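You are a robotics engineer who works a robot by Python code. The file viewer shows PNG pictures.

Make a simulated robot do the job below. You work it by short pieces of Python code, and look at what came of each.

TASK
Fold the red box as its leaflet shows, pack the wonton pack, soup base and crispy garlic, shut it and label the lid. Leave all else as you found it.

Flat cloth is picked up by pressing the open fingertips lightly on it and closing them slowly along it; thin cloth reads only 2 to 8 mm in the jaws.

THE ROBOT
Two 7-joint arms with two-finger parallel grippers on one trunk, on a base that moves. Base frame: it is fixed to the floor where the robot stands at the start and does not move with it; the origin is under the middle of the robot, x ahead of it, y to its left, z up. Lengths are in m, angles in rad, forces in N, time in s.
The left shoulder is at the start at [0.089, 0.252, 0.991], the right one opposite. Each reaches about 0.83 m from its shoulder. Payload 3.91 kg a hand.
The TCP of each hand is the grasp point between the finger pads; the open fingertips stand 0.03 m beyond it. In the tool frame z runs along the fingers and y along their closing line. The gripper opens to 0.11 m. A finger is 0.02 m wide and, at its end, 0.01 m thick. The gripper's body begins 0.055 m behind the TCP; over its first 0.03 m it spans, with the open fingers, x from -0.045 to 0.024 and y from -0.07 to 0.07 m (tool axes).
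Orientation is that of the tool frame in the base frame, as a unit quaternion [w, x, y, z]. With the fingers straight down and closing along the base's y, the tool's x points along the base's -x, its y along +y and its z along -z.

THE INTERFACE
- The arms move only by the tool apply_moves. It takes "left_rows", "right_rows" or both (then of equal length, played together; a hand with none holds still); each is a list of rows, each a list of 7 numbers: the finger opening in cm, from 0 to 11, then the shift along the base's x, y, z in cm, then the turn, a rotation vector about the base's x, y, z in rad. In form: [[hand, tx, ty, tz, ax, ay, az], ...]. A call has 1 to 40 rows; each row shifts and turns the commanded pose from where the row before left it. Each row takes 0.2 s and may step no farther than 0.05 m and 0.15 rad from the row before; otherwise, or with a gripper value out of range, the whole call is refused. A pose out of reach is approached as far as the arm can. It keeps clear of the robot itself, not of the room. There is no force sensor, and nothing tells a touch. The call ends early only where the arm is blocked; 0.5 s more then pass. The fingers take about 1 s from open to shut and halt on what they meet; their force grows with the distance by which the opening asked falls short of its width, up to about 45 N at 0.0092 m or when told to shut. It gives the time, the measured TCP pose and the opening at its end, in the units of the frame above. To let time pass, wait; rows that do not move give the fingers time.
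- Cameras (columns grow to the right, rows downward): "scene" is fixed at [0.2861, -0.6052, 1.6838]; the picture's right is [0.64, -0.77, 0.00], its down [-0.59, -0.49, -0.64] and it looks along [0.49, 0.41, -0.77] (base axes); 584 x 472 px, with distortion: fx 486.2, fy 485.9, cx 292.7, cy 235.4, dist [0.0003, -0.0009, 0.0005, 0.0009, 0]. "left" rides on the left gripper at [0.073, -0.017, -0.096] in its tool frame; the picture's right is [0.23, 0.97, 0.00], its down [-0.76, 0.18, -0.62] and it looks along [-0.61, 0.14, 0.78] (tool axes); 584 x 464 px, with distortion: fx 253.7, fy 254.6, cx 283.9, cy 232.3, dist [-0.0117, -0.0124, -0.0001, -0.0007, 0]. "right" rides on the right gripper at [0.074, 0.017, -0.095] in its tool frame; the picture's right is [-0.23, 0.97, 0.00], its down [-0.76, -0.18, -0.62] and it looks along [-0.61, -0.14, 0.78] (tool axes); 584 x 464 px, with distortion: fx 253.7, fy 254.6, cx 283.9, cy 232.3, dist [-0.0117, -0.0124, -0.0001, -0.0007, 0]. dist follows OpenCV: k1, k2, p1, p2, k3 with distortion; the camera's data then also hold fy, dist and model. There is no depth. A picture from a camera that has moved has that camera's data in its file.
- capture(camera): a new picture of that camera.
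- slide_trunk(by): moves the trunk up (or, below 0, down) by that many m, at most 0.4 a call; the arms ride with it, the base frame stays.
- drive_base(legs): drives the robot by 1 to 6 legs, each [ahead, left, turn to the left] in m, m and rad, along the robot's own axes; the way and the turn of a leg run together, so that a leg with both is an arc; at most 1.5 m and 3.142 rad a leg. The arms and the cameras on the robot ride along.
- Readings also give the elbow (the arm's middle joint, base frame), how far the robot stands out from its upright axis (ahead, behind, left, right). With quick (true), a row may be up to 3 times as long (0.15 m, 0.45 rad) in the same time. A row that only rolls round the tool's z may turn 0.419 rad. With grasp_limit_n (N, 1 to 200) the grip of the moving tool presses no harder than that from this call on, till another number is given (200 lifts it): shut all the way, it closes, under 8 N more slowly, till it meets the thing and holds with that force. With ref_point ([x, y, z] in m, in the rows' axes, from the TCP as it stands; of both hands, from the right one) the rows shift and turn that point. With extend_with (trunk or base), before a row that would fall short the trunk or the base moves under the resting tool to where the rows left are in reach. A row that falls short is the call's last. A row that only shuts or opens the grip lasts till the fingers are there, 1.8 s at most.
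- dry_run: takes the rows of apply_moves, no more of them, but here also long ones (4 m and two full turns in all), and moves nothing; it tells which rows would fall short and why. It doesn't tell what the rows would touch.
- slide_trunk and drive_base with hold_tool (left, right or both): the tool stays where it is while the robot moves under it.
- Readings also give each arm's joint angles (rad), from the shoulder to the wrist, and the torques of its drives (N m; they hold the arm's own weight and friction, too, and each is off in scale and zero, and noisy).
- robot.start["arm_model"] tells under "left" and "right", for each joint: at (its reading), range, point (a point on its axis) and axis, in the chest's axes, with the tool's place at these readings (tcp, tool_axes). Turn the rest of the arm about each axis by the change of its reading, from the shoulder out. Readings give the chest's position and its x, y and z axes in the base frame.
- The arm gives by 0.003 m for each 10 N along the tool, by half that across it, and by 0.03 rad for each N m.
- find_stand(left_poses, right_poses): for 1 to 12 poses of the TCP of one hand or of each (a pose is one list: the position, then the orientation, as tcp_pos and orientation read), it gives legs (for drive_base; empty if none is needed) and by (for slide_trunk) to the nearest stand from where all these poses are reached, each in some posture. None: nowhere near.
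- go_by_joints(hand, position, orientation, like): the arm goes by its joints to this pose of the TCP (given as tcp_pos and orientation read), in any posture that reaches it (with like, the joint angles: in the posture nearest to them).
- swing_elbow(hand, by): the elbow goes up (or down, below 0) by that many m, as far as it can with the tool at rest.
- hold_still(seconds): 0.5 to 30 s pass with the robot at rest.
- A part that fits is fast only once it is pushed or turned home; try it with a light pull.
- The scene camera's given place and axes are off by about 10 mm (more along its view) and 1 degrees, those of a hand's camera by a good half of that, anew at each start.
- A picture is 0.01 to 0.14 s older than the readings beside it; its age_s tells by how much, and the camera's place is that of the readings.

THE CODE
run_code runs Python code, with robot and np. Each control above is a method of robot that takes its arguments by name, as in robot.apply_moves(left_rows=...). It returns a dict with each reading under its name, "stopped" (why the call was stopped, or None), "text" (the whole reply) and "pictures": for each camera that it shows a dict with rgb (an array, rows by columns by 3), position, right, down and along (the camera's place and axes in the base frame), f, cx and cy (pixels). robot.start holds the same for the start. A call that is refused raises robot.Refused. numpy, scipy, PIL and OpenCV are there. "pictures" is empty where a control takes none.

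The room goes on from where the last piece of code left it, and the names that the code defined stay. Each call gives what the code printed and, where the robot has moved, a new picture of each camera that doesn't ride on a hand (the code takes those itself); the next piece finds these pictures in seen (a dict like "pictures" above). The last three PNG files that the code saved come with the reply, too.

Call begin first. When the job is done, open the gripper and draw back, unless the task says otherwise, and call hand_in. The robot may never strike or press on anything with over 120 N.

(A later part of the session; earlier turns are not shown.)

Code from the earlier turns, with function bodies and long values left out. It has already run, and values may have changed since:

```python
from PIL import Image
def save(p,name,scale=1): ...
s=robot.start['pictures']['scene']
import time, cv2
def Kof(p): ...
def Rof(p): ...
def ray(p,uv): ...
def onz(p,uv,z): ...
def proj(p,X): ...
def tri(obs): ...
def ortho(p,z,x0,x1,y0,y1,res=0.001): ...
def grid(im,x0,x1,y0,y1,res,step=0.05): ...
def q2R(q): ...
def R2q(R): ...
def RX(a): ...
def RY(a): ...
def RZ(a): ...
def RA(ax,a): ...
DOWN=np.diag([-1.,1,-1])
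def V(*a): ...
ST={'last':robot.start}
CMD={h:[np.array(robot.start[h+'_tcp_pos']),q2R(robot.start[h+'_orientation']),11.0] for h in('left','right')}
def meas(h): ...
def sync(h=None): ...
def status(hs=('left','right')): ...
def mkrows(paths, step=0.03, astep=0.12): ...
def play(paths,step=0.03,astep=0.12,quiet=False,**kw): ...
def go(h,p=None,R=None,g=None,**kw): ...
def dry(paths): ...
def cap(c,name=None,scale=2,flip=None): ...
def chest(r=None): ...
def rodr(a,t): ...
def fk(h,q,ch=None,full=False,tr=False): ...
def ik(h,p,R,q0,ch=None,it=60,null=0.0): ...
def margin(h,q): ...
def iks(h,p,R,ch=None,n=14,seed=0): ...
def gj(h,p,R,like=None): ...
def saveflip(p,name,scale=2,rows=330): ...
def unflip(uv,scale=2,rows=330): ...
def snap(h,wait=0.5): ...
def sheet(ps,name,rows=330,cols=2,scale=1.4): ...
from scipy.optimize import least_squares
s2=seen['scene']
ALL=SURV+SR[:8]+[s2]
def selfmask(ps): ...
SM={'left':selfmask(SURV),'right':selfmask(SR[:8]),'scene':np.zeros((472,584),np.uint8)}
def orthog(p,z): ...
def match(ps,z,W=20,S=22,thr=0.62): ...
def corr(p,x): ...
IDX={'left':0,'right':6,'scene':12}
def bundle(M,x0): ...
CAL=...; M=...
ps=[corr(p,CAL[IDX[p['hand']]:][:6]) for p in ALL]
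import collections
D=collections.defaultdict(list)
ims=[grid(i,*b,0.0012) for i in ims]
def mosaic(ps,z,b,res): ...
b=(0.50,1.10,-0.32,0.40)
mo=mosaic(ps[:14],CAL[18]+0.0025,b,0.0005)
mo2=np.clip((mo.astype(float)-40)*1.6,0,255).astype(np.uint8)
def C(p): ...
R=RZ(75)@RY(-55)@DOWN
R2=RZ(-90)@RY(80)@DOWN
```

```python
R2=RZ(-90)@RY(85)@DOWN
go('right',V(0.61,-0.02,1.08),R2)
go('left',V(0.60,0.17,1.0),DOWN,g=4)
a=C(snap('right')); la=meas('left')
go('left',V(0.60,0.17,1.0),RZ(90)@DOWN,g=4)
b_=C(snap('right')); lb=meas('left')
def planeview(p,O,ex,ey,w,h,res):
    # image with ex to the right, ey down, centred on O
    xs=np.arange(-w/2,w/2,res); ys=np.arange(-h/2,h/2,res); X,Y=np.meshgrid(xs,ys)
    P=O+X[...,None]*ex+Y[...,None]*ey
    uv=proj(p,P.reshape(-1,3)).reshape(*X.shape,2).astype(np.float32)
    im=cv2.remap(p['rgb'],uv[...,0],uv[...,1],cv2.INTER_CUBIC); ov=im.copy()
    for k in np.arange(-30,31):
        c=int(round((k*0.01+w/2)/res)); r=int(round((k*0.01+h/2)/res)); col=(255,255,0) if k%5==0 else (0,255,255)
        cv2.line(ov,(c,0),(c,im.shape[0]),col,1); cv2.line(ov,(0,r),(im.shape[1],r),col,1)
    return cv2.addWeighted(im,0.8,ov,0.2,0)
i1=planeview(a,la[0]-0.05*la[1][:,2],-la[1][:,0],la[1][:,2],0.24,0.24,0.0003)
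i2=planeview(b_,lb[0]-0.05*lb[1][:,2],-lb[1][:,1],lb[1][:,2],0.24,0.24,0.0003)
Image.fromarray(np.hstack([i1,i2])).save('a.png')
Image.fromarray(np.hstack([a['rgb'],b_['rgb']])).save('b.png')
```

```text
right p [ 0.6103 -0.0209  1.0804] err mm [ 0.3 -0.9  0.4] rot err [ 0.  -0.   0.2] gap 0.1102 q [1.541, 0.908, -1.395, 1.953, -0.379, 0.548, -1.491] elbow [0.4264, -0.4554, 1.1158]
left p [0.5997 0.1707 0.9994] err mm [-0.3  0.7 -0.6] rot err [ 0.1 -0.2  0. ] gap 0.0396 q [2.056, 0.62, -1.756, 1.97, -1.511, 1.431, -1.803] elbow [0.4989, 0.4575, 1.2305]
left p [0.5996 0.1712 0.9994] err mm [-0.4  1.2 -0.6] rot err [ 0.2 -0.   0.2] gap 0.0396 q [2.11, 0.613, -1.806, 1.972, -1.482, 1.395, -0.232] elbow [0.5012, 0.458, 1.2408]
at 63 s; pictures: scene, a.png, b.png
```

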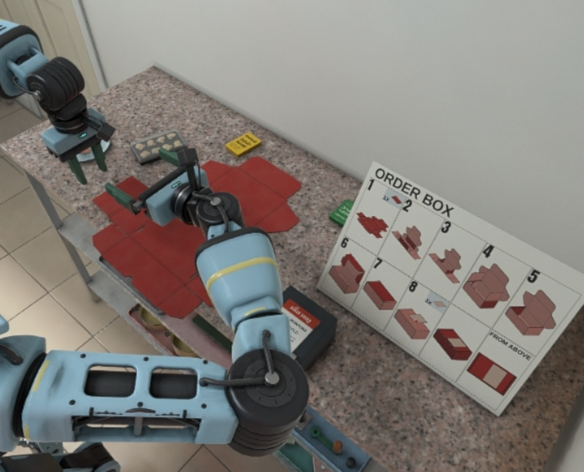

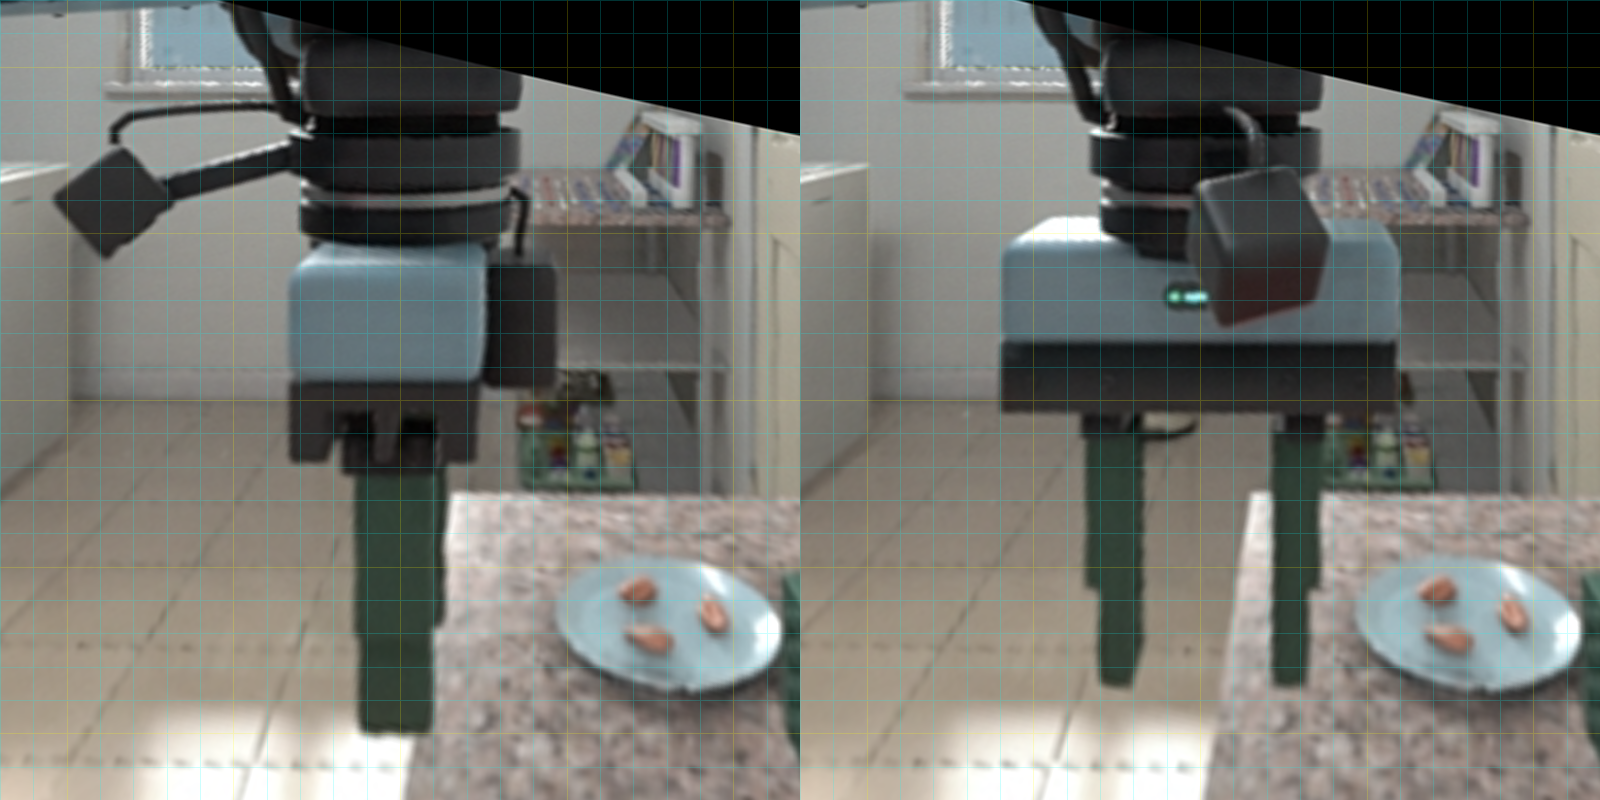

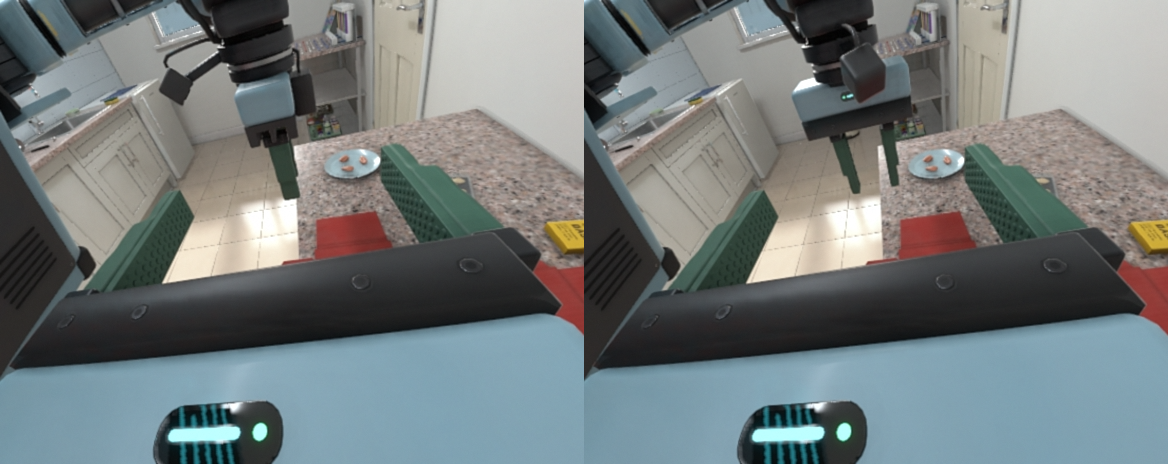

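```python
ZT=CAL[18]
def rect(p,O,ex,ey,w,h,res):
    xs=np.arange(-w/2,w/2,res); ys=np.arange(-h/2,h/2,res); X,Y=np.meshgrid(xs,ys)
    P=O+X[...,None]*ex+Y[...,None]*ey
    uv=proj(p,P.reshape(-1,3)).reshape(*X.shape,2).astype(np.float32)
    return cv2.remap(p['rgb'],uv[...,0],uv[...,1],cv2.INTER_CUBIC)
yaw=-2.55; B0=V(0.669,0.0245,ZT+0.002)
ca,sa=np.cos(np.radians(yaw)),np.sin(np.radians(yaw))
res=0.0004
us=np.arange(0.36,-0.16,-res); vs=np.arange(0.28,-0.28,-res); Vv,U=np.meshgrid(vs,us)
X=B0[0]+ca*U-sa*Vv; Y=B0[1]+sa*U+ca*Vv
m3=cv2.remap(mo2,((0.40-Y)/0.0005).astype(np.float32),((1.10-X)/0.0005).astype(np.float32),cv2.INTER_CUBIC)
Image.fromarray(m3).save('a.png'); print(m3.shape)
```

```text
(1300, 1400, 3)
at 63 s; pictures: a.png
```

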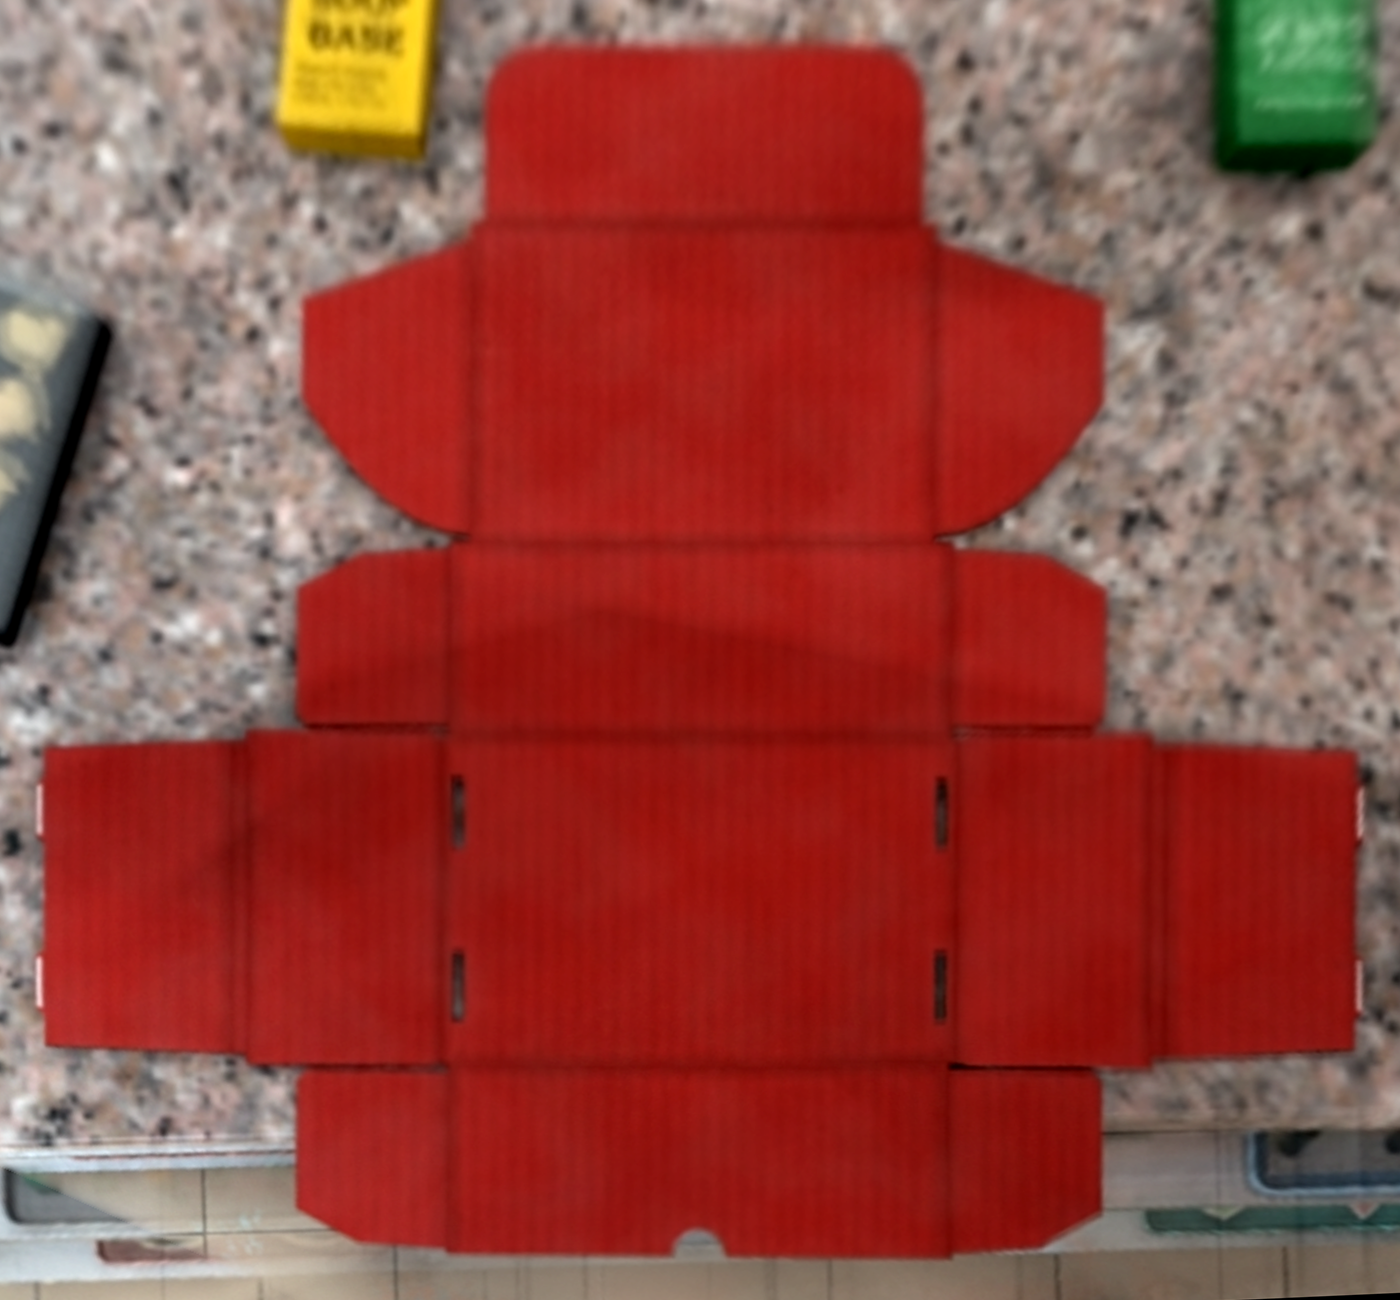

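```python
HU,HV=0.0656,0.103
# each panel: parent, hinge origin in parent frame, outward direction in parent frame, outline (a outward, b along hinge)
# panel frame: x outward, z inner face normal, y = z cross x
def sym(pts): return pts+[(a,-b) for a,b in pts[::-1]]
TAB=[(0,0.003),(0.061,0.003),(0.061,0.058),(0.035,0.072),(0,0.073)]
DUST=[(0,0.003),(0.012,0.004),(0.03,0.013),(0.048,0.03),(0.067,0.056),(0.067,0.097),(0,0.121)]
def mir(o): return [(a,-b) for a,b in o]
PAN={'base':(None,None,None,[(HU,HV),(-HU,HV),(-HU,-HV),(HU,-HV)]),
 'F':('base',(-HU,0),(-1,0),sym([(0,0.1),(0.076,0.1),(0.076,0.01),(0.069,0.007),(0.066,0.0)])),
 'B':('base',(HU,0),(1,0),sym([(0,0.1),(0.0776,0.1)])),
 'FL':('F',(0,-0.1),(0,-1),TAB),'FR':('F',(0,0.1),(0,1),mir(TAB)),
 'BL':('B',(0,0.1),(0,1),mir(TAB)),'BR':('B',(0,-0.1),(0,-1),TAB),
 'lid':('B',(0.0776,0),(1,0),sym([(0,0.093),(0.127,0.093)])),
 'DL':('lid',(0,0.093),(0,1),mir(DUST)),'DR':('lid',(0,-0.093),(0,-1),DUST),
 'T':('lid',(0.127,0),(1,0),sym([(0,0.087),(0.052,0.087),(0.065,0.081),(0.071,0.068)])),
 'L':('base',(0,HV),(0,1),sym([(0,HU),(0.078,HU)])),'R':('base',(0,-HV),(0,-1),sym([(0,HU),(0.078,HU)])),
 'Ls':('L',(0.078,0),(1,0),sym([(0,0.062),(0.006,0.062)])),'Rs':('R',(0.078,0),(1,0),sym([(0,0.062),(0.006,0.062)])),
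 'Li':('Ls',(0.006,0),(1,0),sym([(0,0.062),(0.075,0.060)])),'Ri':('Rs',(0.006,0),(1,0),sym([(0,0.062),(0.075,0.060)]))}
BX={'x':0.6692,'y':0.0245,'z':ZT+0.0015,'yaw':-2.55,'pitch':0.,'roll':0.}
for k in PAN:
    if k not in('base','Ls','Rs'): BX[k]=0.
def frames(S=None):
    S=S or BX; Fm={'base':(V(S['x'],S['y'],S['z']),RZ(S['yaw'])@RY(S['pitch'])@RX(S['roll']))}
    for k,(par,o,d,_) in PAN.items():
        if par is None: continue
        a=S[k[0]+'i']/2 if k in('Ls','Rs','Li','Ri') else S[k]
        c,s_=np.cos(np.radians(a)),np.sin(np.radians(a))
        Rl=np.array([[d[0],-d[1],0],[d[1],d[0],0],[0,0,1.]])@np.array([[c,0,-s_],[0,1,0],[s_,0,c]])
        Fm[k]=(Fm[par][0]+Fm[par][1]@V(o[0],o[1],0),Fm[par][1]@Rl)
    return Fm
def PP(k,a,b,n=0,S=None,**kw):
    S=dict(S or BX,**kw); o,R=frames(S)[k]; return o+R@V(a,b,n)
def BP(u,v,w=0): return V(BX['x'],BX['y'],ZT)+RZ(BX['yaw'])@V(u,v,w)
def BR_(R): return RZ(BX['yaw'])@R
def toB(X): return (np.array(X)-V(BX['x'],BX['y'],ZT))@RZ(BX['yaw'])
def polys(S=None):
    Fm=frames(S); return {k:Fm[k][0]+np.c_[np.array(PAN[k][3]),np.zeros(len(PAN[k][3]))]@Fm[k][1].T for k in PAN}
def view(p,scale=2,S=None,wire=True,flip=None,gain=1.3,rows=None,pts=None):
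    im=cv2.resize(np.clip(p['rgb'].astype(float)*gain,0,255).astype(np.uint8),None,fx=scale,fy=scale,interpolation=cv2.INTER_CUBIC)
    if wire:
        for k,P in polys(S).items():
            for i in range(len(P)):
                seg=np.linspace(P[i],P[(i+1)%len(P)],6); uv=(proj(p,seg)+.5)*scale-.5
                if np.abs(uv).max()<4000: cv2.polylines(im,[np.round(uv*8).astype(np.int32)],False,(0,255,255),1,cv2.LINE_AA,3)
    if pts is not None:
        for uv in np.atleast_2d(proj(p,pts)): cv2.circle(im,tuple(int(x) for x in (uv+.5)*scale-.5),4,(255,255,0),1)
    if p['hand']!='scene':
        im=im[:int(300*scale)]
        if flip is None: flip=p['down'][2]>0
        if flip: im=np.ascontiguousarray(im[::-1,::-1])
    p['_v']=(scale,bool(flip),im.shape[0],im.shape[1])
    return im
def px(p,x,y):
    sc,fl,Hh,Ww=p['_v']
    if fl: x=Ww-1-x; y=Hh-1-y
    return np.array([(x+.5)/sc-.5,(y+.5)/sc-.5])
def show(name,*ims):
    W=max(i.shape[1] for i in ims)
    Image.fromarray(np.vstack([np.pad(i,((0,0),(0,W-i.shape[1]),(0,0))) for i in ims])).save(name)
# scene camera from hand-picked blank points
sc=s2; sc['_v']=(2.5,False,0,0)
obs=[((232,498),PP('Li',0.075,0.06)),((331,440),PP('Li',0.075,-0.06)),((353,572),PP('base',-0.035,0.0965)),((412,533),PP('base',0.035,0.0965)),((487,686),PP('base',-0.035,-0.0965)),((546,641),PP('base',0.035,-0.0965)),((601,819),PP('Ri',0.075,-0.06)),((527,401),PP('DL',0.067,-0.097)),((748,551),PP('DR',0.067,0.097)),((634,572),PP('lid',0,-0.095))]
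f=lambda x:np.r_[np.concatenate([proj(corr(s,x),X)-px(sc,*uv) for uv,X in obs]),x*V(50,50,30,20,20,20)]
o=least_squares(f,np.zeros(6),x_scale=0.01); print(o.x,np.round(f(o.x),1)); CAL[12:18]=o.x
show('a.png',view(C(s2),2.5)); show('b.png',view(ps[1]),view(ps[9]))
```

```text
[-0.0001  0.0103 -0.0047 -0.0057  0.0229 -0.0075] [-0.5  0.7  0.  -0.4  0.3  0.2  0.3 -0.2  0.6  0.2  0.6 -0.4 -0.7 -0.2  0.  -0.5  0.6  0.4 -1.2  0.3 -0.   0.5 -0.1 -0.1  0.5 -0.1]
at 63 s; pictures: a.png, b.png
```

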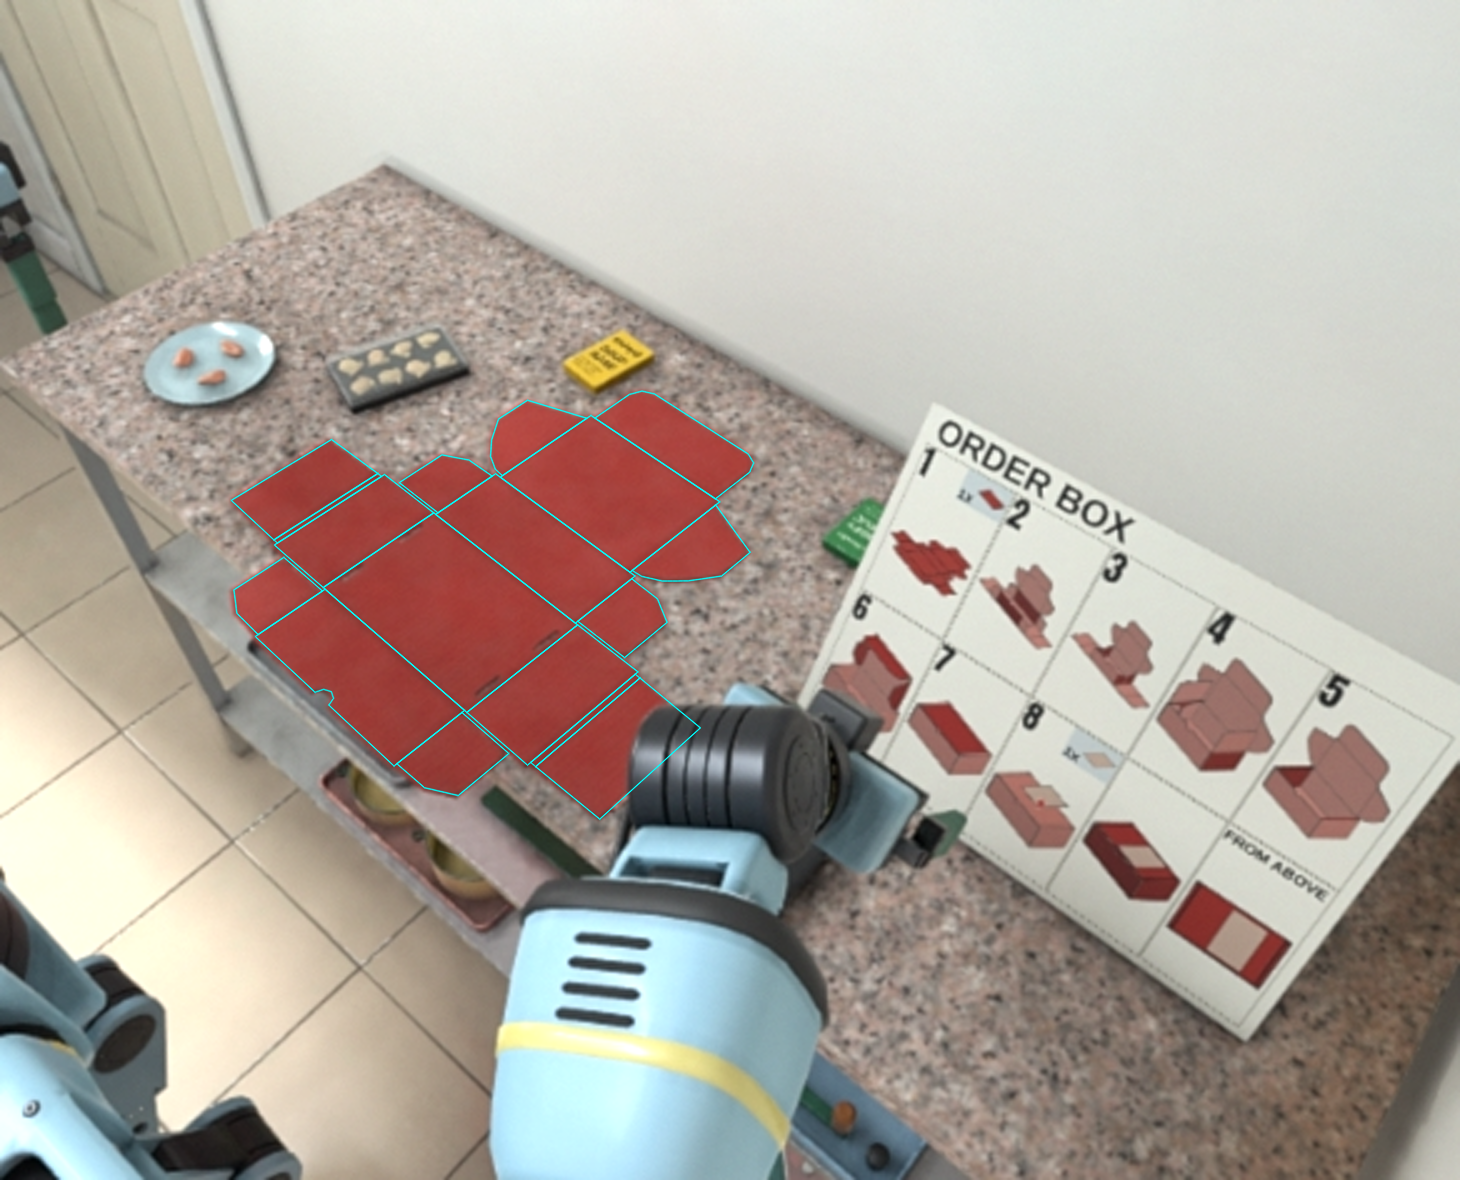

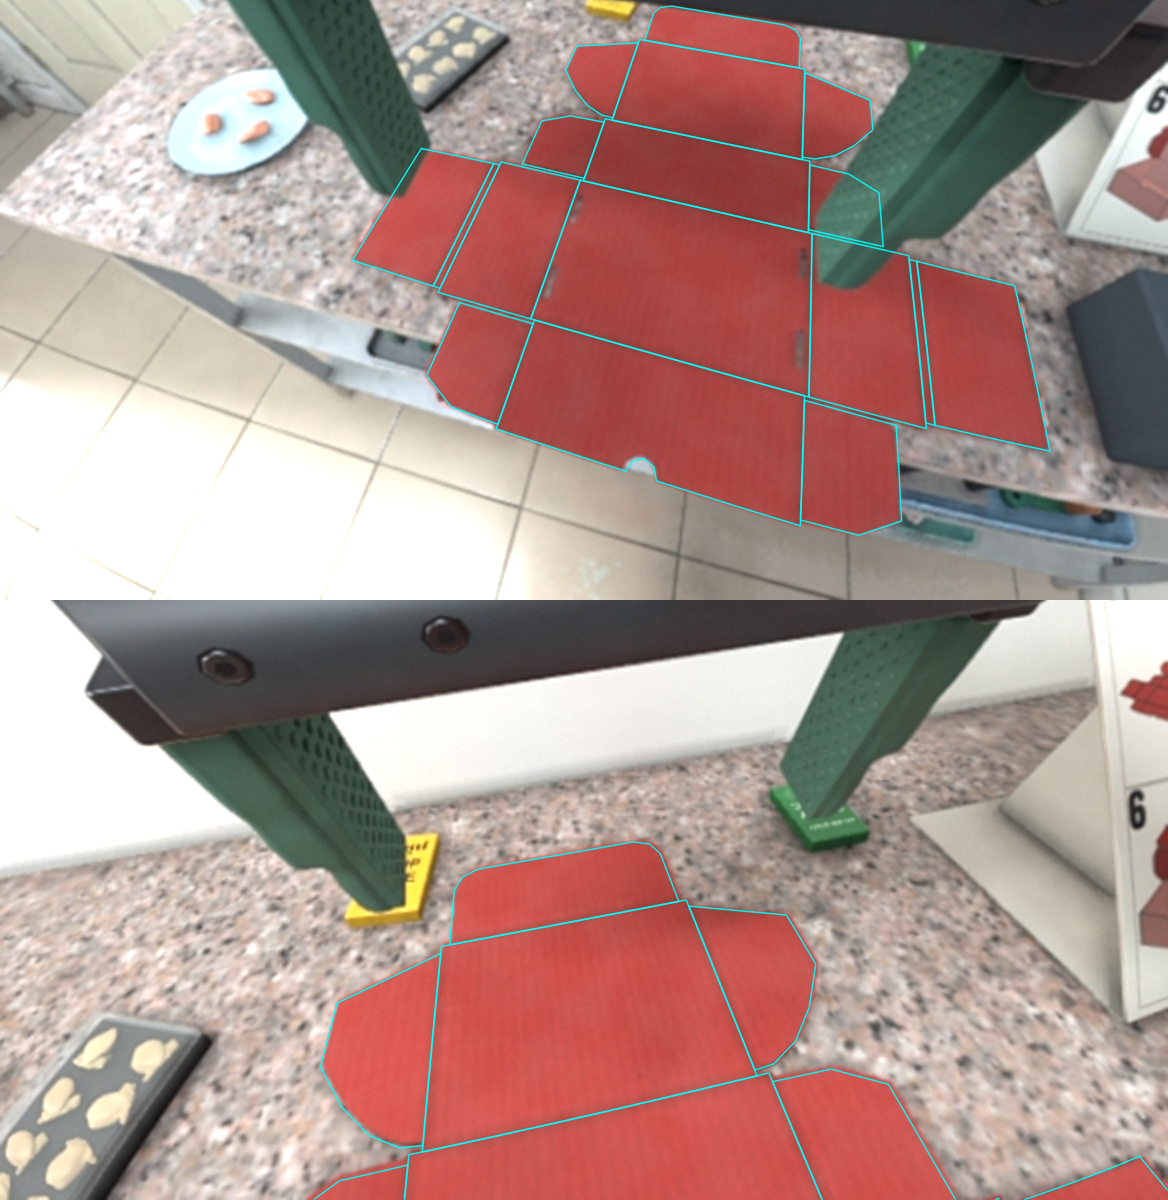

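```python
go('right',V(0.55,-0.22,1.02),DOWN,quiet=True)
def tipP(tip,R): return np.array(tip)-0.03*R[:,2]
R=BR_(DOWN)
go('left',tipP(BP(0.02,0.05,0.1),R),R,g=0)
go('left',tipP(BP(0.02,0.05,0.018),R),R)
def wrench(h,r0,r1):
    q=r1[h+'_joint angles']; p,R,pts,axs=fk(h,q,chest(r1),True)
    J=np.cross(axs,p-pts); dt=np.array(r1[h+'_joint torques'])-np.array(r0[h+'_joint torques'])
    return np.linalg.lstsq(J,dt,rcond=None)[0]
r0=None
for w in np.arange(0.014,-0.008,-0.002):
    go('left',tipP(BP(0.02,0.05,w),R),R,quiet=True); r=robot.hold_still(seconds=0.5); ST['last']=r
    r0=r0 or r
    e=(meas('left')[0]-CMD['left'][0])*1000
    print(round(w,4),'tip z',round(meas('left')[0][2]-0.03,4),np.round(e,1),np.round(wrench('left',r0,r),1),r['left_finger_gap'])
    if e[2]>2.5: break
```

```text
left p [0.6907 0.0746 0.9265] err mm [-0.7  1.  -1. ] rot err [ 0.2  0.1 -0.1] gap 0.0 q [1.916, 0.229, -1.798, 1.395, -1.538, 1.347, -2.021] elbow [0.5462, 0.3377, 1.1825]
left p [0.6909 0.0733 0.8451] err mm [-0.5 -0.3 -0.4] rot err [0.2 0.1 0. ] gap 0.0 q [1.778, 0.183, -1.855, 1.288, -1.627, 1.237, -2.049] elbow [0.5427, 0.3232, 1.1351]
0.014 tip z 0.8103 [-0.4  0.4 -1.2] [0. 0. 0.] 0.0
0.012 tip z 0.8092 [ 0.1  0.4 -0.3] [ 0.6 -1.  -0.7] 0.0
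0.01 tip z 0.8061 [ 0.4 -0.7 -1.4] [-0.3 -0.3  0.3] 0.0
0.008 tip z 0.8047 [-0.7  0.  -0.8] [ 0.1 -0.5  0.1] 0.0
0.006 tip z 0.8026 [-1.7  0.7 -0.9] [ 0.5 -2.2 -1.4] 0.0
0.004 tip z 0.8026 [-1.7  0.6  1.1] [ 0.9 -1.7 -4.6] 0.0
0.002 tip z 0.8025 [-1.7  0.6  3. ] [ 1.9 -2.7 -8.8] 0.0
at 78 s; pictures: scene
```

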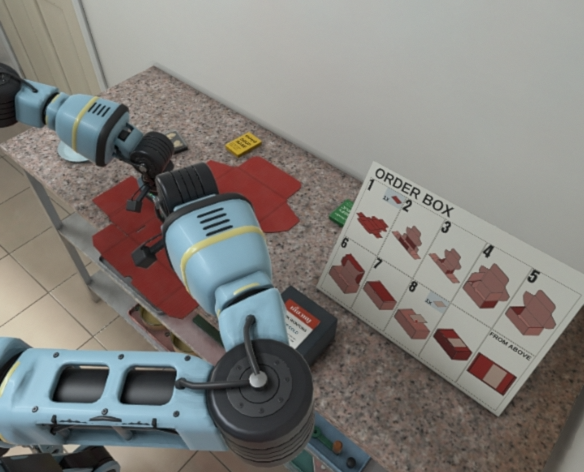

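```python
go('left',tipP(BP(0.02,0.05,0.06),R),R,quiet=True)
M2=[m for m in M if m[1]<14]
def bundle2(M,x0,z):
    pairs={}
    for i,j,a,b in M: pairs.setdefault((i,j),[]).append(np.r_[a,b])
    pairs={k:np.array(v) for k,v in pairs.items()}
    def f(x):
        ps=[corr(p,x[IDX[p['hand']]:][:6]) for p in ALL[:14]]; out=[]
        for (i,j),v in pairs.items():
            out.append((np.atleast_2d(onz(ps[i],v[:,:2],z))-np.atleast_2d(onz(ps[j],v[:,2:],z)))[:,:2].ravel()*1000/np.sqrt(max(1,len(v)/5)))
        out.append(x[:12]*np.tile([200,200,200,100,100,100],2))
        return np.concatenate(out)
    o=least_squares(f,x0,loss='soft_l1',f_scale=1.0,x_scale=0.01); print(o.cost); return o.x
for z in (0.7975,0.8005):
    x=bundle2(M2,CAL[:12],z); print(z,x.reshape(2,6))
CAL[:12]=x; ZT=0.8005; CAL[18]=ZT; BX['z']=ZT+0.001
for p in (ALL[0],ALL[6]): 
    q=C(p); print(p['hand'],'cam in tool',(q['position']-p['tcp'])@p['Rt'])
# silhouette fit of the box model
def redmask(p):
    r=p['rgb'].astype(float); return (r[...,0]-np.maximum(r[...,1],r[...,2]))/(r[...,0]+12)
def render(p,S,sc=1):
    m=np.zeros((p['rgb'].shape[0]*sc,p['rgb'].shape[1]*sc),np.uint8)
    for k,P in polys(S).items():
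        Q=np.concatenate([np.linspace(P[i],P[(i+1)%len(P)],4)[:-1] for i in range(len(P))])
        uv=(proj(p,Q)+.5)*sc-.5; uv=uv[np.abs(uv).max(1)<5000]
        if len(uv)>2: cv2.fillPoly(m,[np.round(uv*16).astype(np.int32)],255,cv2.LINE_8,4)
    return m
def occl(p):
    r=p['rgb'].astype(int); g=((r[...,1]>r[...,0]+6)|(r[...,2]>r[...,0]+10)|(r.max(2)<62)&(redmask(p)<0.25)).astype(np.uint8)
    g=cv2.morphologyEx(g,cv2.MORPH_OPEN,np.ones((5,5)))
    if p['hand']!='scene':
        g[270:]=1
        cols=np.arange(584); lim=(265+(cols-30)*0.139) if p['hand']=='left' else (296-(cols-70)*0.16)
        g[np.arange(464)[:,None]>lim[None]-3]=1
    g[:2]=1;g[:,:2]=1;g[:,-2:]=1
    return cv2.dilate(g,np.ones((5,5)))
from scipy.ndimage import map_coordinates
def edgepts(S,ds=0.008):
    out=[]
    for k in PAN:
        O=np.array(PAN[k][3],float)
        for i in range(len(O)):
            a,b=O[i],O[(i+1)%len(O)]; n=max(1,int(np.linalg.norm(b-a)/ds))
            for t in (np.arange(n)+.5)/n: out.append((k,a+(b-a)*t,(b-a)/np.linalg.norm(b-a)))
    return out
EP=edgepts(BX); EK=np.array([e[0] for e in EP]); EA=np.array([np.r_[e[1],0] for e in EP]); ET=np.array([np.r_[e[2],0] for e in EP])
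def epos(S,A):
    Fm=frames(S); X=np.zeros_like(A)
    for k in PAN: i=EK==k; X[i]=Fm[k][0]+A[i]@Fm[k][1].T
    return X
def fit(pics,keys,S=None,rads=(12,6,3),verbose=True):
    S=dict(S or BX); pre=[(cv2.GaussianBlur(redmask(p),(0,0),0.7),occl(p)) for p in pics]
    for rad in rads:
        X=epos(S,EA); X2=epos(S,EA+ET*0.002); obs=[]
        for p,(rm,oc) in zip(pics,pre):
            m=render(p,S,2); uv=proj(p,X); t=proj(p,X2)-uv; t/=np.linalg.norm(t,axis=1,keepdims=True)+1e-9; n=np.c_[t[:,1],-t[:,0]]
            smp=lambda im,q,o=1,sc=1: map_coordinates(im,[(q[...,1]+.5)*sc-.5,(q[...,0]+.5)*sc-.5],order=o,cval=0)
            a=smp(m,uv+2.5*n,0,2)>0; b=smp(m,uv-2.5*n,0,2)>0
            n[a&~b]*=-1; ok=(a!=b)&(smp(m,uv+5*n,0,2)==0)&(uv[:,0]>3)&(uv[:,1]>3)&(uv[:,0]<580)&(uv[:,1]<460)
            ts=np.arange(-rad-2,rad+2.01,0.5); q=uv[:,None]+ts[None,:,None]*n[:,None]
            v=smp(rm,q); o=smp(oc,q,0); idx=[];tg=[]
            for i in np.where(ok)[0]:
                c=np.where((v[i,:-1]>0.36)&(v[i,1:]<=0.36))[0]
                c=[j for j in c if j>=4 and j<len(ts)-4 and v[i,j+3]<0.3 and v[i,j-3]>0.4 and not o[i,j-2:j+4].any()]
                if not c: continue
                j=min(c,key=lambda j:abs(ts[j])); d=ts[j]+0.5*(v[i,j]-0.36)/(v[i,j]-v[i,j+1])
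                idx.append(i); tg.append(uv[i]+d*n[i])
            if idx: obs.append((p,np.array(idx),np.array(tg),n[idx]))
        scl=np.array([0.001 if k in 'xyz' else 1 for k in keys]); x0=np.array([S[k] for k in keys])
        def f(x):
            X=epos(dict(S,**dict(zip(keys,x0+x*scl))),EA)
            return np.concatenate([((np.atleast_2d(proj(p,X[i]))-tg)*n).sum(1) for p,i,tg,n in obs]+[x*0.03])
        o=least_squares(f,np.zeros(len(keys)),loss='cauchy',f_scale=max(0.7,rad/6),diff_step=None,max_nfev=25)
        S.update({k:float(v) for k,v in zip(keys,x0+o.x*scl)})
    if verbose:
        e=f(o.x)[:-len(keys)]; sd=np.sqrt(np.diag(np.linalg.inv(o.jac.T@o.jac+1e-9*np.eye(len(keys)))))
        print('n',len(e),'med px %.2f'%np.median(np.abs(e)),' '.join('%s=%.4f'%(k,S[k]) if k in 'xyz' else '%s=%.1f(%.1f)'%(k,S[k],d) for k,d in zip(keys,sd)))
    return S
ps=[C(p) for p in ALL]
t=time.time(); S=fit(ps[:13],['x','y','yaw','z']); print(time.time()-t)
BX=fit(ps[:13],['x','y','yaw'])
S=fit(ps[:13],['F','B','lid','L','R','Li','Ri','T','DL','DR','FL','FR','BL','BR'])
S=fit(ps[14:],['x','y','yaw'])
```

```text
420.528283381401
0.7975 [[ 0.0032 -0.0007  0.0086 -0.0043  0.0012  0.0052]
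 [ 0.0064  0.008   0.004   0.0018 -0.007  -0.0098]]
436.4142704734357
0.8005 [[ 0.0025  0.001   0.0069 -0.0041  0.0012  0.0064]
 [ 0.007   0.0086  0.0023 -0.0002 -0.0079 -0.0087]]
left cam in tool [ 0.0693 -0.0148 -0.0918]
right cam in tool [ 0.0644  0.022  -0.0991]
code22:46: RuntimeWarning: invalid value encountered in divide
  for t in (np.arange(n)+.5)/n: out.append((k,a+(b-a)*t,(b-a)/np.linalg.norm(b-a)))
n 1585 med px 0.39 x=0.6690 y=0.0234 yaw=-2.8(0.0) z=0.8026
1.1506707668304443
n 1588 med px 0.46 x=0.6693 y=0.0234 yaw=-2.8(0.0)
n 1586 med px 0.39 F=-0.7(0.7) B=1.3(0.3) lid=-1.8(0.6) L=0.3(0.4) R=1.0(0.4) Li=-0.3(0.9) Ri=-1.3(1.0) T=0.7(0.6) DL=-0.2(0.5) DR=-0.6(0.5) FL=1.1(0.7) FR=0.5(0.6) BL=0.8(0.6) BR=0.5(0.5)
n 217 med px 0.20 x=0.6668 y=0.0232 yaw=-2.5(0.1)
at 79 s; pictures: scene
```

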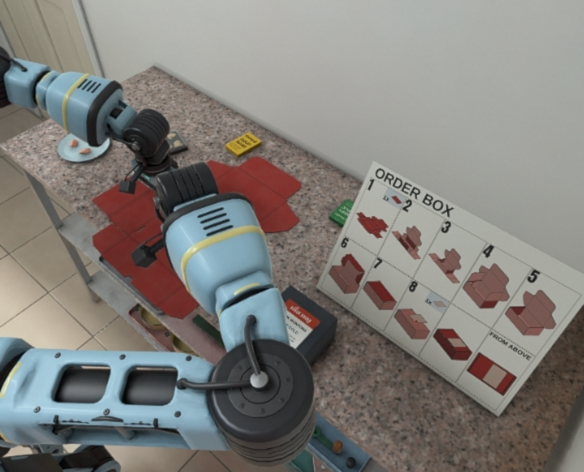

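```python
BX['z']=ZT+0.0013
PAN['F']=('base',(-HU,0),(-1,0),[(0,0.1),(0.076,0.1),(0.076,0.01),(0.069,0.007),(0.066,0.0),(0.069,-0.007),(0.076,-0.01),(0.076,-0.1),(0,-0.1)])
EP=edgepts(BX); EK=np.array([e[0] for e in EP]); EA=np.array([np.r_[e[1],0] for e in EP]); ET=np.array([np.r_[e[2],0] for e in EP])
Ss=fit([C(s2)],['x','y','yaw'])
Xs=epos(Ss,EA)[::10]; uv=proj(C(s2),Xs); Xt=epos(BX,EA)[::10]
f=lambda x:np.r_[(proj(corr(s,x),Xt)-uv).ravel(),(x-CAL[12:18])*V(100,100,100,20,20,20)]
CAL[12:18]=least_squares(f,CAL[12:18],x_scale=0.01).x; print(CAL[12:18]); fit([C(s2)],['x','y','yaw'])
sc=C(s); sc['_v']=(2.5,False,0,0)
p12=ps[12]; p12['_v']=(2,True,660,1168); p13=ps[13]; p13['_v']=(2,True,660,1168)
for nm,a,b in [('label FL',(623,848),(897,599)),('label FR',(700,911),(1055,546)),('label BL',(718,748),(765,371)),('label BR',(800,802),(881,344)),('disp top BL',(727,715),(714,346)),('disp top BR',(843,797),(885,311)),('leaflet foot L',(792,717),(697,335)),('leaflet foot R',(1250,1037),(1125,248))]:
    print(nm,tri([(sc,px(sc,*a)),(p12,px(p12,*b))]))
print('leaf top L',tri([(sc,px(sc,935,403)),(p13,px(p13,560,795-660))]))
print('disp foot FL',onz(p12,px(p12,785,592),ZT),'BL',onz(p12,px(p12,708,418),ZT),'FR',onz(sc,px(sc,752,936),ZT),'BR',onz(sc,px(sc,838,852),ZT))
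print('leaf rear foot',onz(p12,px(p12,638,210),ZT))
print('table edge',onz(p12,px(p12,850,645),ZT),onz(p12,px(p12,1160,538),ZT), onz(sc,px(sc,5,362),ZT), onz(sc,px(sc,382,166),ZT),onz(sc,px(sc,895,472),ZT))
```

```text
n 217 med px 0.20 x=0.6667 y=0.0230 yaw=-2.5(0.1)
[-0.0025  0.0097 -0.004  -0.0057  0.0263 -0.0029]
n 217 med px 0.20 x=0.6693 y=0.0235 yaw=-2.8(0.1)
label FL (array([ 0.5644, -0.296 ,  0.8752]), [0.04486206000289917, 0.11527674510054058])
label FR (array([ 0.5624, -0.3711,  0.8764]), [0.038346538246140906, 0.07814392952260919])
label BL (array([ 0.6738, -0.2962,  0.8801]), [0.6673825989809975, 1.2392801469733898])
label BR (array([ 0.6771, -0.3728,  0.8765]), [0.05272897028614761, 0.07281670498377486])
disp top BL (array([ 0.7053, -0.2792,  0.8723]), [0.3279517113179458, 0.5580268902035439])
disp top BR (array([ 0.7019, -0.3948,  0.8744]), [0.2141264431767596, 0.3649951105414212])
leaflet foot L (array([ 0.7731, -0.2972,  0.8071]), [0.14857098103334576, 0.21197960448329517])
leaflet foot R (array([ 0.7637, -0.7181,  0.8065]), [1.381019445789669, 1.5598649400296667])
leaf top L (array([ 0.9297, -0.2983,  1.0574]), [1.0037939983900843, 1.1465616983979319])
disp foot FL [ 0.5999 -0.2782  0.8005] BL [ 0.7058 -0.279   0.8005] FR [ 0.599  -0.3921  0.8005] BR [ 0.6981 -0.4011  0.8005]
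leaf rear foot [ 0.9694 -0.3049  0.8005]
table edge [ 0.5714 -0.2975  0.8005] [ 0.5641 -0.491   0.8005] [0.5933 0.6478 0.8005] [1.1188 0.641  0.8005] [ 1.0846 -0.1935  0.8005]
at 79 s; pictures: none, as the robot has not moved
```

```python
def hboxes(h,g):
    g=g/200; cy=-0.017 if h=='left' else 0.017
    return [('tip+',(-.01,g,0),(.01,g+.01,.03)),('tip-',(-.01,-g-.01,0),(.01,-g,.03)),('fin+',(-.011,g,-.055),(.011,g+.0145,0)),('fin-',(-.011,-g-.0145,-.055),(.011,-g,0)),
     ('body',(-.025,-max(.057,g+.015),-.102),(.025,max(.057,g+.015),-.055)),('sbox',(-.045,-.025,-.095),(-.024,.025,-.058)),('wrist',(-.033,-.033,-.16),(.033,.033,-.10)),('joint',(-.045,-.045,-.235),(.045,.045,-.15)),
     ('cam',(.066,cy-.022,-.126),(.104,cy+.022,-.09)),('camarm',(.03,cy-.01,-.13),(.07,cy+.01,-.105))]
def sdbox(P,lo,hi):
    c=(np.array(lo)+hi)/2; e=np.abs(P-c)-(np.array(hi)-c)
    return np.linalg.norm(np.maximum(e,0),axis=1)+np.minimum(e.max(1),0)
def hdist(h,pose,P):
    Q=(P-pose[0])@pose[1]; return {n:float(sdbox(Q,lo,hi).min()) for n,lo,hi in hboxes(h,pose[2])}
def hpts(h,pose,n=4):
    out={}
    for nm,lo,hi in hboxes(h,pose[2]):
        G=np.stack(np.meshgrid(*[np.linspace(a,b,max(2,min(7,int((b-a)/0.012)+1))) for a,b in zip(lo,hi)]),-1).reshape(-1,3); out[nm]=pose[0]+G@pose[1].T
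    return out
PG={}
for k in PAN:
    O=np.array(PAN[k][3],np.float32); G=np.stack(np.meshgrid(np.arange(O[:,0].min(),O[:,0].max(),0.005),np.arange(O[:,1].min(),O[:,1].max(),0.005)),-1).reshape(-1,2)
    G=[g for g in G if cv2.pointPolygonTest(O*1000,(float(g[0]*1000),float(g[1]*1000)),False)>=0]
    E=np.concatenate([np.linspace(O[i],O[(i+1)%len(O)],int(np.linalg.norm(O[i]-O[(i+1)%len(O)])/0.003)+2) for i in range(len(O))])
    G=np.r_[np.array(G).reshape(-1,2),E]; PG[k]=np.c_[G,np.zeros(len(G))]
OBS={'table':((0.575,-0.8,ZT-0.04),(1.12,0.65,ZT)),'disp':((0.597,-0.40,ZT),(0.708,-0.277,0.877)),'label':((0.56,-0.375,0.872),(0.68,-0.293,0.88)),'wall':((1.11,-1,0),(1.3,1,2)),'plate':((0.665,0.41,ZT),(0.81,0.56,0.825))}
LEAF=np.array([V(0.77,y,0.8)+t*V(0.16,0,0.26) for y in np.arange(-0.72,-0.29,0.02) for t in np.linspace(0,1,20)])
def seg_d(P,a,b):
    t=np.clip((P-a)@(b-a)/((b-a)@(b-a)),0,1); return np.linalg.norm(P-(a+t[:,None]*(b-a)),axis=1)
def clear(h,pose,S=None,other=None,thr=0.008,q=None):
    out={}; Fm=frames(S)
    for k in PAN:
        d=hdist(h,pose,Fm[k][0]+PG[k]@Fm[k][1].T)
        for n,v in d.items():
            if v<thr+0.0013: out[n+'/'+k]=v-0.0013
    HP=hpts(h,pose)
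    for o,(lo,hi) in OBS.items():
        for n,P in HP.items():
            v=sdbox(P,lo,hi).min()
            if v<thr: out[n+'/'+o]=v
    for n,v in hdist(h,pose,LEAF).items():
        if v<0.02: out[n+'/leaf']=v
    if other is not None:
        oh='left' if h=='right' else 'right'
        for n,P in hpts(oh,other).items():
            for m,v in hdist(h,pose,P).items():
                if v<max(thr,0.015): out[m+'/O.'+n]=v
    if q is not None:
        pts=fk(h,q,None,True)[2]; A=np.linspace(pts[5],pts[3],8)
        for o,(lo,hi) in OBS.items():
            v=sdbox(A,lo,hi).min()-0.058
            if v<0.02: out['fore/'+o]=v
        v=seg_d(LEAF,pts[5],pts[3]).min()-0.058
        if v<0.02: out['fore/leaf']=v
        for k in PAN:
            v=seg_d(Fm[k][0]+PG[k]@Fm[k][1].T,pts[5],pts[3]).min()-0.058
            if v<0.01: out['fore/'+k]=v
    return {k:round(float(v)*1000,1) for k,v in out.items()}
def T(tip,R,g=0): return (tipP(tip,R),R,g)
def ORI(az,tilt,roll=0):
    # fingers point along azimuth az (box frame), tilt from straight down; roll 0: camera under the hand, 180: camera on top
    return BR_(RZ(az)@RY(-tilt)@RZ(-roll)@DOWN)
def qnow(h): return np.array(ST['last'][h+'_joint angles'])
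Rl=BR_(RX(-30)@DOWN); PL=T(BP(0.035,0.06,0.002+0.005),Rl)
print(Rl[:,2],clear('left',PL))
for roll in (-90,180,90):
    Rr=ORI(30,60,roll); print('roll',roll,Rr[:,0])
    for o in iks('right',tipP(BP(-0.125,-0.04,-0.012),Rr),Rr): print('  ',np.round(o[0],2),np.round(o[1],2),np.round(o[2],2))
```

```text
[-0.0248 -0.4994 -0.866 ] {'tip+/base': 0.1, 'tip-/base': 4.7, 'tip+/table': 2.0, 'tip-/table': 7.0}
roll -90 [ 0.4565 -0.8897 -0.    ]
   0.34 [ 0.62  0.66 -1.31  2.17 -0.51 -0.99 -0.4 ] [ 0.29 -0.39  0.92]
   0.34 [ 0.04  0.29 -0.63  2.17 -0.25 -0.72 -1.25] [ 0.13 -0.29  0.88]
   0.34 [ 0.26  0.51 -0.9   2.17 -0.42 -0.83 -0.81] [ 0.2  -0.35  0.89]
   0.13 [ 0.24  0.5  -0.88  2.17  2.74  0.82  2.3 ] [ 0.2  -0.35  0.89]
roll 180 [0.4449 0.2283 0.866 ]
   0.34 [ 0.68  0.67 -1.37  2.17 -0.51 -1.01 -1.92] [ 0.31 -0.4   0.93]
   0.15 [-0.21 -0.25 -0.24  2.17  0.23 -0.72  2.47] [ 0.07 -0.12  0.91]
roll 90 [-0.4565  0.8897 -0.    ]
   0.34 [-0.03  0.2  -0.54  2.17 -0.16 -0.7   1.71] [ 0.11 -0.26  0.88]
   0.34 [ 0.39  0.58 -1.05  2.17 -0.46 -0.89  2.5 ] [ 0.24 -0.37  0.9 ]
   0.24 [ 1.5   0.47 -2.3   2.17 -0.43 -1.38 -2.77] [ 0.48 -0.34  1.05]
at 79 s; pictures: none, as the robot has not moved
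```

```python
def track(h,path,q=None,show_=True):
    q=qnow(h) if q is None else np.array(q); rows,poses=mkrows({h:path},0.04,0.2); worst=9;emax=0
    for P in poses[h]:
        q,e=ik(h,P[0],P[1],q,it=14,null=0.15); worst=min(worst,margin(h,q).min()); emax=max(emax,e)
    if show_: print(h,'track: min margin %.2f err %.4f'%(worst,emax),np.round(q,2))
    return q
def fpath(R,angs,v=-0.04,r=0.058,off=0.012):
    return [T(PP('F',r,-v,-off,F=a),R) for a in angs]
Rr=ORI(30,55,0)
pre=[T(BP(-0.2,-0.08,0.1),Rr),T(BP(-0.17,-0.06,-0.025),Rr),T(BP(-0.123,-0.04,-0.025),Rr)]
arc=fpath(Rr,range(0,131,10))
track('right',pre+arc)
for P in pre: print(clear('right',P,other=PL))
for a,P in zip(range(0,131,10),arc): print(a,clear('right',P,dict(BX,F=a),other=PL))
dry({'right':pre+arc,'left':[PL]+[None]*(len(pre+arc)-1)})
```

```text
right track: min margin 0.02 err 0.1613 [ 1.8   0.53 -2.2   2.21 -2.84  1.16 -1.28]
{}
{}
{'tip+/F': -0.3, 'tip-/F': -0.3, 'fin+/F': -2.2, 'fin-/F': -5.8}
0 {'tip+/F': -6.1, 'tip-/F': -6.1, 'fin+/F': 4.2, 'fin-/F': -1.3}
10 {'tip+/F': -5.2, 'tip-/F': -5.6, 'fin+/F': 4.8, 'fin-/F': -1.3}
20 {'tip+/F': -3.9, 'tip-/F': -6.0, 'fin+/F': 5.8, 'fin-/F': -0.2}
30 {'tip+/F': -1.6, 'tip-/F': -4.1, 'fin+/F': 7.6, 'fin-/F': 1.7}
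40 {'tip+/F': 1.4, 'tip-/F': -1.5, 'fin-/F': 3.7}
50 {'tip+/F': 2.5, 'tip-/F': -1.2, 'fin-/F': 6.4}
60 {'tip+/F': 3.4, 'tip-/F': -1.1}
70 {'tip+/F': 3.8, 'tip-/F': 0.4}
80 {'tip+/F': 4.8, 'tip-/F': -0.1}
90 {'tip+/F': 6.1, 'tip-/F': 1.2}
100 {'tip+/F': 7.7, 'tip-/F': 3.0}
110 {'tip-/F': 4.3}
120 {'tip-/F': 6.2}
130 {'tip-/F': 5.8}
right hand would fall short: row 1, 2, 3, 4, 5, 6, 7, 8, 9, 10, 11, 12, 13, 14, 15, 16, 17, 18 (row 1: joint 4 at its end (1 is at the shoulder); short by 0.044 m and 0.227 rad; another posture of the arm reaches the last pose; with extend_with the robot looks for a place from which the rows are in reach)
at 79 s; pictures: scene
```

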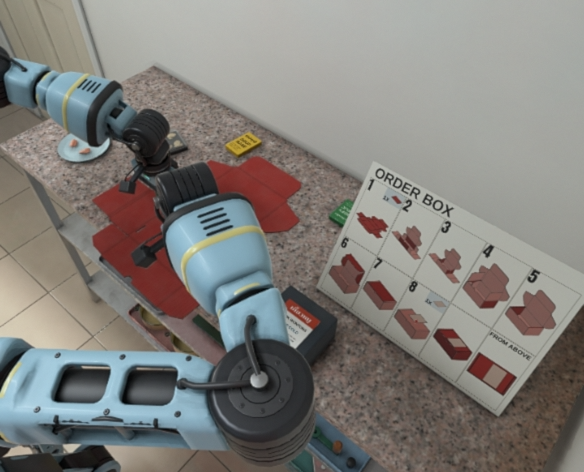

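```python
def touch(h,k,a,b,R,S,g=0,side=-1,parts=('tip+','tip-','fin+','fin-'),gap=0.0):
    # tip placed at panel point (a,b), moved along the normal until the fingers just touch the face on that side
    o,Rk=frames(S)[k]; P=o+PG[k]@Rk.T; n=side*Rk[:,2]; off=0.05
    for i in range(25):
        pose=T(o+Rk@V(a,b,0)+n*off,R,g); d=hdist(h,pose,P); d=min(d[x] for x in parts)-0.0012-gap
        if abs(d)<1e-4: break
        off-=d
    return pose
def postures(h,path,n=10,ch=None):
    res=[]; save_=[x.copy() if hasattr(x,'copy') else x for x in CMD[h]]; CMD[h]=list(path[0])
    rows,poses=mkrows({h:path[1:]},0.04,0.2); CMD[h]=save_
    for m0,q0,el in iks(h,path[0][0],path[0][1],ch,n=n):
        q=q0; worst=m0; emax=0
        for P in poses[h]:
            q,e=ik(h,P[0],P[1],q,ch,it=13,null=0.15); worst=min(worst,margin(h,q).min()); emax=max(emax,e)
            if emax>0.01: break
        if emax<0.003: res.append((worst,q0,el,q))
    res.sort(key=lambda r:-r[0])
    for r_ in res[:3]: print('   m %.2f'%r_[0],np.round(r_[1],2),'elb',np.round(r_[2],2),'end',np.round(r_[3],2))
    return res
for az,tilt,roll in [(45,60,180),(45,60,90),(45,60,-90),(45,60,0),(40,45,0)]:
    Rr=ORI(az,tilt,roll); arc=[touch('right','F',0.06,0.06,Rr,dict(BX,F=a)) for a in range(0,131,10)]
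    p0=arc[0][0]; pre=[(p0+V(-0.035,-0.02,0.06),Rr,0),(p0+V(-0.035,-0.02,-0.005),Rr,0),(p0+V(0,0,-0.005),Rr,0)]
    print(az,tilt,roll,toB(p0+0.03*Rr[:,2]),clear('right',pre[0]),clear('right',pre[1]),clear('right',pre[2]),clear('right',arc[-1],dict(BX,F=130),other=PL))
    postures('right',pre+arc)
```

```text
45 60 180 [-0.1256 -0.06   -0.0345] {} {} {'fin+/F': 3.8, 'fin+/FR': 5.9, 'body/FR': 6.6} {'tip+/F': -0.1, 'tip-/F': 5.3}
   m 0.15 [-0.2   0.06 -0.16  2.37 -2.55  0.94 -0.71] elb [ 0.06 -0.23  0.89] end [ 0.29  0.19 -0.29  2.13 -2.6   1.02 -0.38]
   m 0.15 [-0.21 -0.04 -0.11  2.37  0.62 -1.    2.31] elb [ 0.06 -0.2   0.9 ] end [ 0.23 -0.1  -0.1   2.13  0.53 -1.18  2.46]
   m 0.15 [ 0.79  0.98 -1.46  2.37 -0.4  -0.75 -1.98] elb [ 0.3  -0.47  1.  ] end [ 1.25  0.87 -1.58  2.13 -0.04 -0.65 -1.97]
45 60 90 [-0.1256 -0.06   -0.0363] {} {} {'fin+/F': 3.7, 'fin+/FR': 7.6} {'tip+/F': 3.0, 'tip-/F': -0.1}
   m 0.15 [-0.17  0.21 -0.25  2.36 -2.61  0.85 -2.11] elb [ 0.07 -0.28  0.89] end [ 0.32  0.29 -0.37  2.13 -2.62  0.96 -1.83]
   m 0.15 [-0.14  0.32 -0.31  2.36  0.47 -0.79  1.17] elb [ 0.09 -0.31  0.9 ] end [ 0.34  0.33 -0.4   2.13  0.52 -0.94  1.35]
   m 0.15 [-0.    0.59 -0.52  2.36  0.24 -0.67  1.62] elb [ 0.14 -0.39  0.92] end [ 0.38  0.41 -0.48  2.13  0.5  -0.89  1.47]
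45 60 -90 [-0.1256 -0.06   -0.0363] {} {} {'fin-/F': 3.7, 'fin-/FR': 7.6} {'tip+/F': -0.1, 'tip-/F': 3.0}
   m 0.15 [-0.2   0.06 -0.16  2.36 -2.55  0.93  0.85] elb [ 0.06 -0.23  0.89] end [ 0.28  0.18 -0.29  2.13 -2.6   1.02  1.18]
   m 0.15 [-0.01  0.58 -0.51  2.36  0.25 -0.68 -1.54] elb [ 0.13 -0.38  0.92] end [ 0.52  0.6  -0.69  2.13  0.41 -0.78 -1.38]
   m 0.15 [ 0.21  0.81 -0.8   2.36 -0.04 -0.65 -1.05] elb [ 0.2  -0.44  0.95] end [ 0.68  0.72 -0.89  2.13  0.31 -0.71 -1.13]
45 60 0 [-0.1256 -0.06   -0.0345] {} {} {'fin-/F': 3.8, 'fin-/FR': 5.9, 'body/FR': 6.6} {'tip+/F': 5.3, 'tip-/F': -0.1}
   m 0.15 [-0.22 -0.09 -0.09  2.37 -2.52  1.03  2.27] elb [ 0.06 -0.18  0.9 ] end [ 0.23 -0.08 -0.12  2.13 -2.61  1.16  2.48]
   m 0.15 [-0.14  0.32 -0.31  2.37  0.47 -0.79 -0.4 ] elb [ 0.09 -0.31  0.9 ] end [ 0.36  0.37 -0.43  2.13  0.51 -0.91 -0.17]
   m 0.15 [ 0.41  0.91 -1.03  2.37 -0.21 -0.67  0.8 ] elb [ 0.24 -0.46  0.97] end [ 0.8   0.78 -1.05  2.14  0.23 -0.68  0.62]
40 45 0 [-0.1256 -0.06   -0.0484] {} {} {'fin-/F': 2.4, 'fin-/FR': 6.9, 'body/FR': 3.4} {'tip+/F': 4.7, 'tip-/F': -0.1}
   m 0.11 [ 0.04  0.35 -0.48  2.4   0.17 -1.16 -0.03] elb [ 0.14 -0.31  0.88] end [ 0.58  0.41 -0.61  2.15  0.39 -1.26  0.17]
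at 79 s; pictures: none, as the robot has not moved
```

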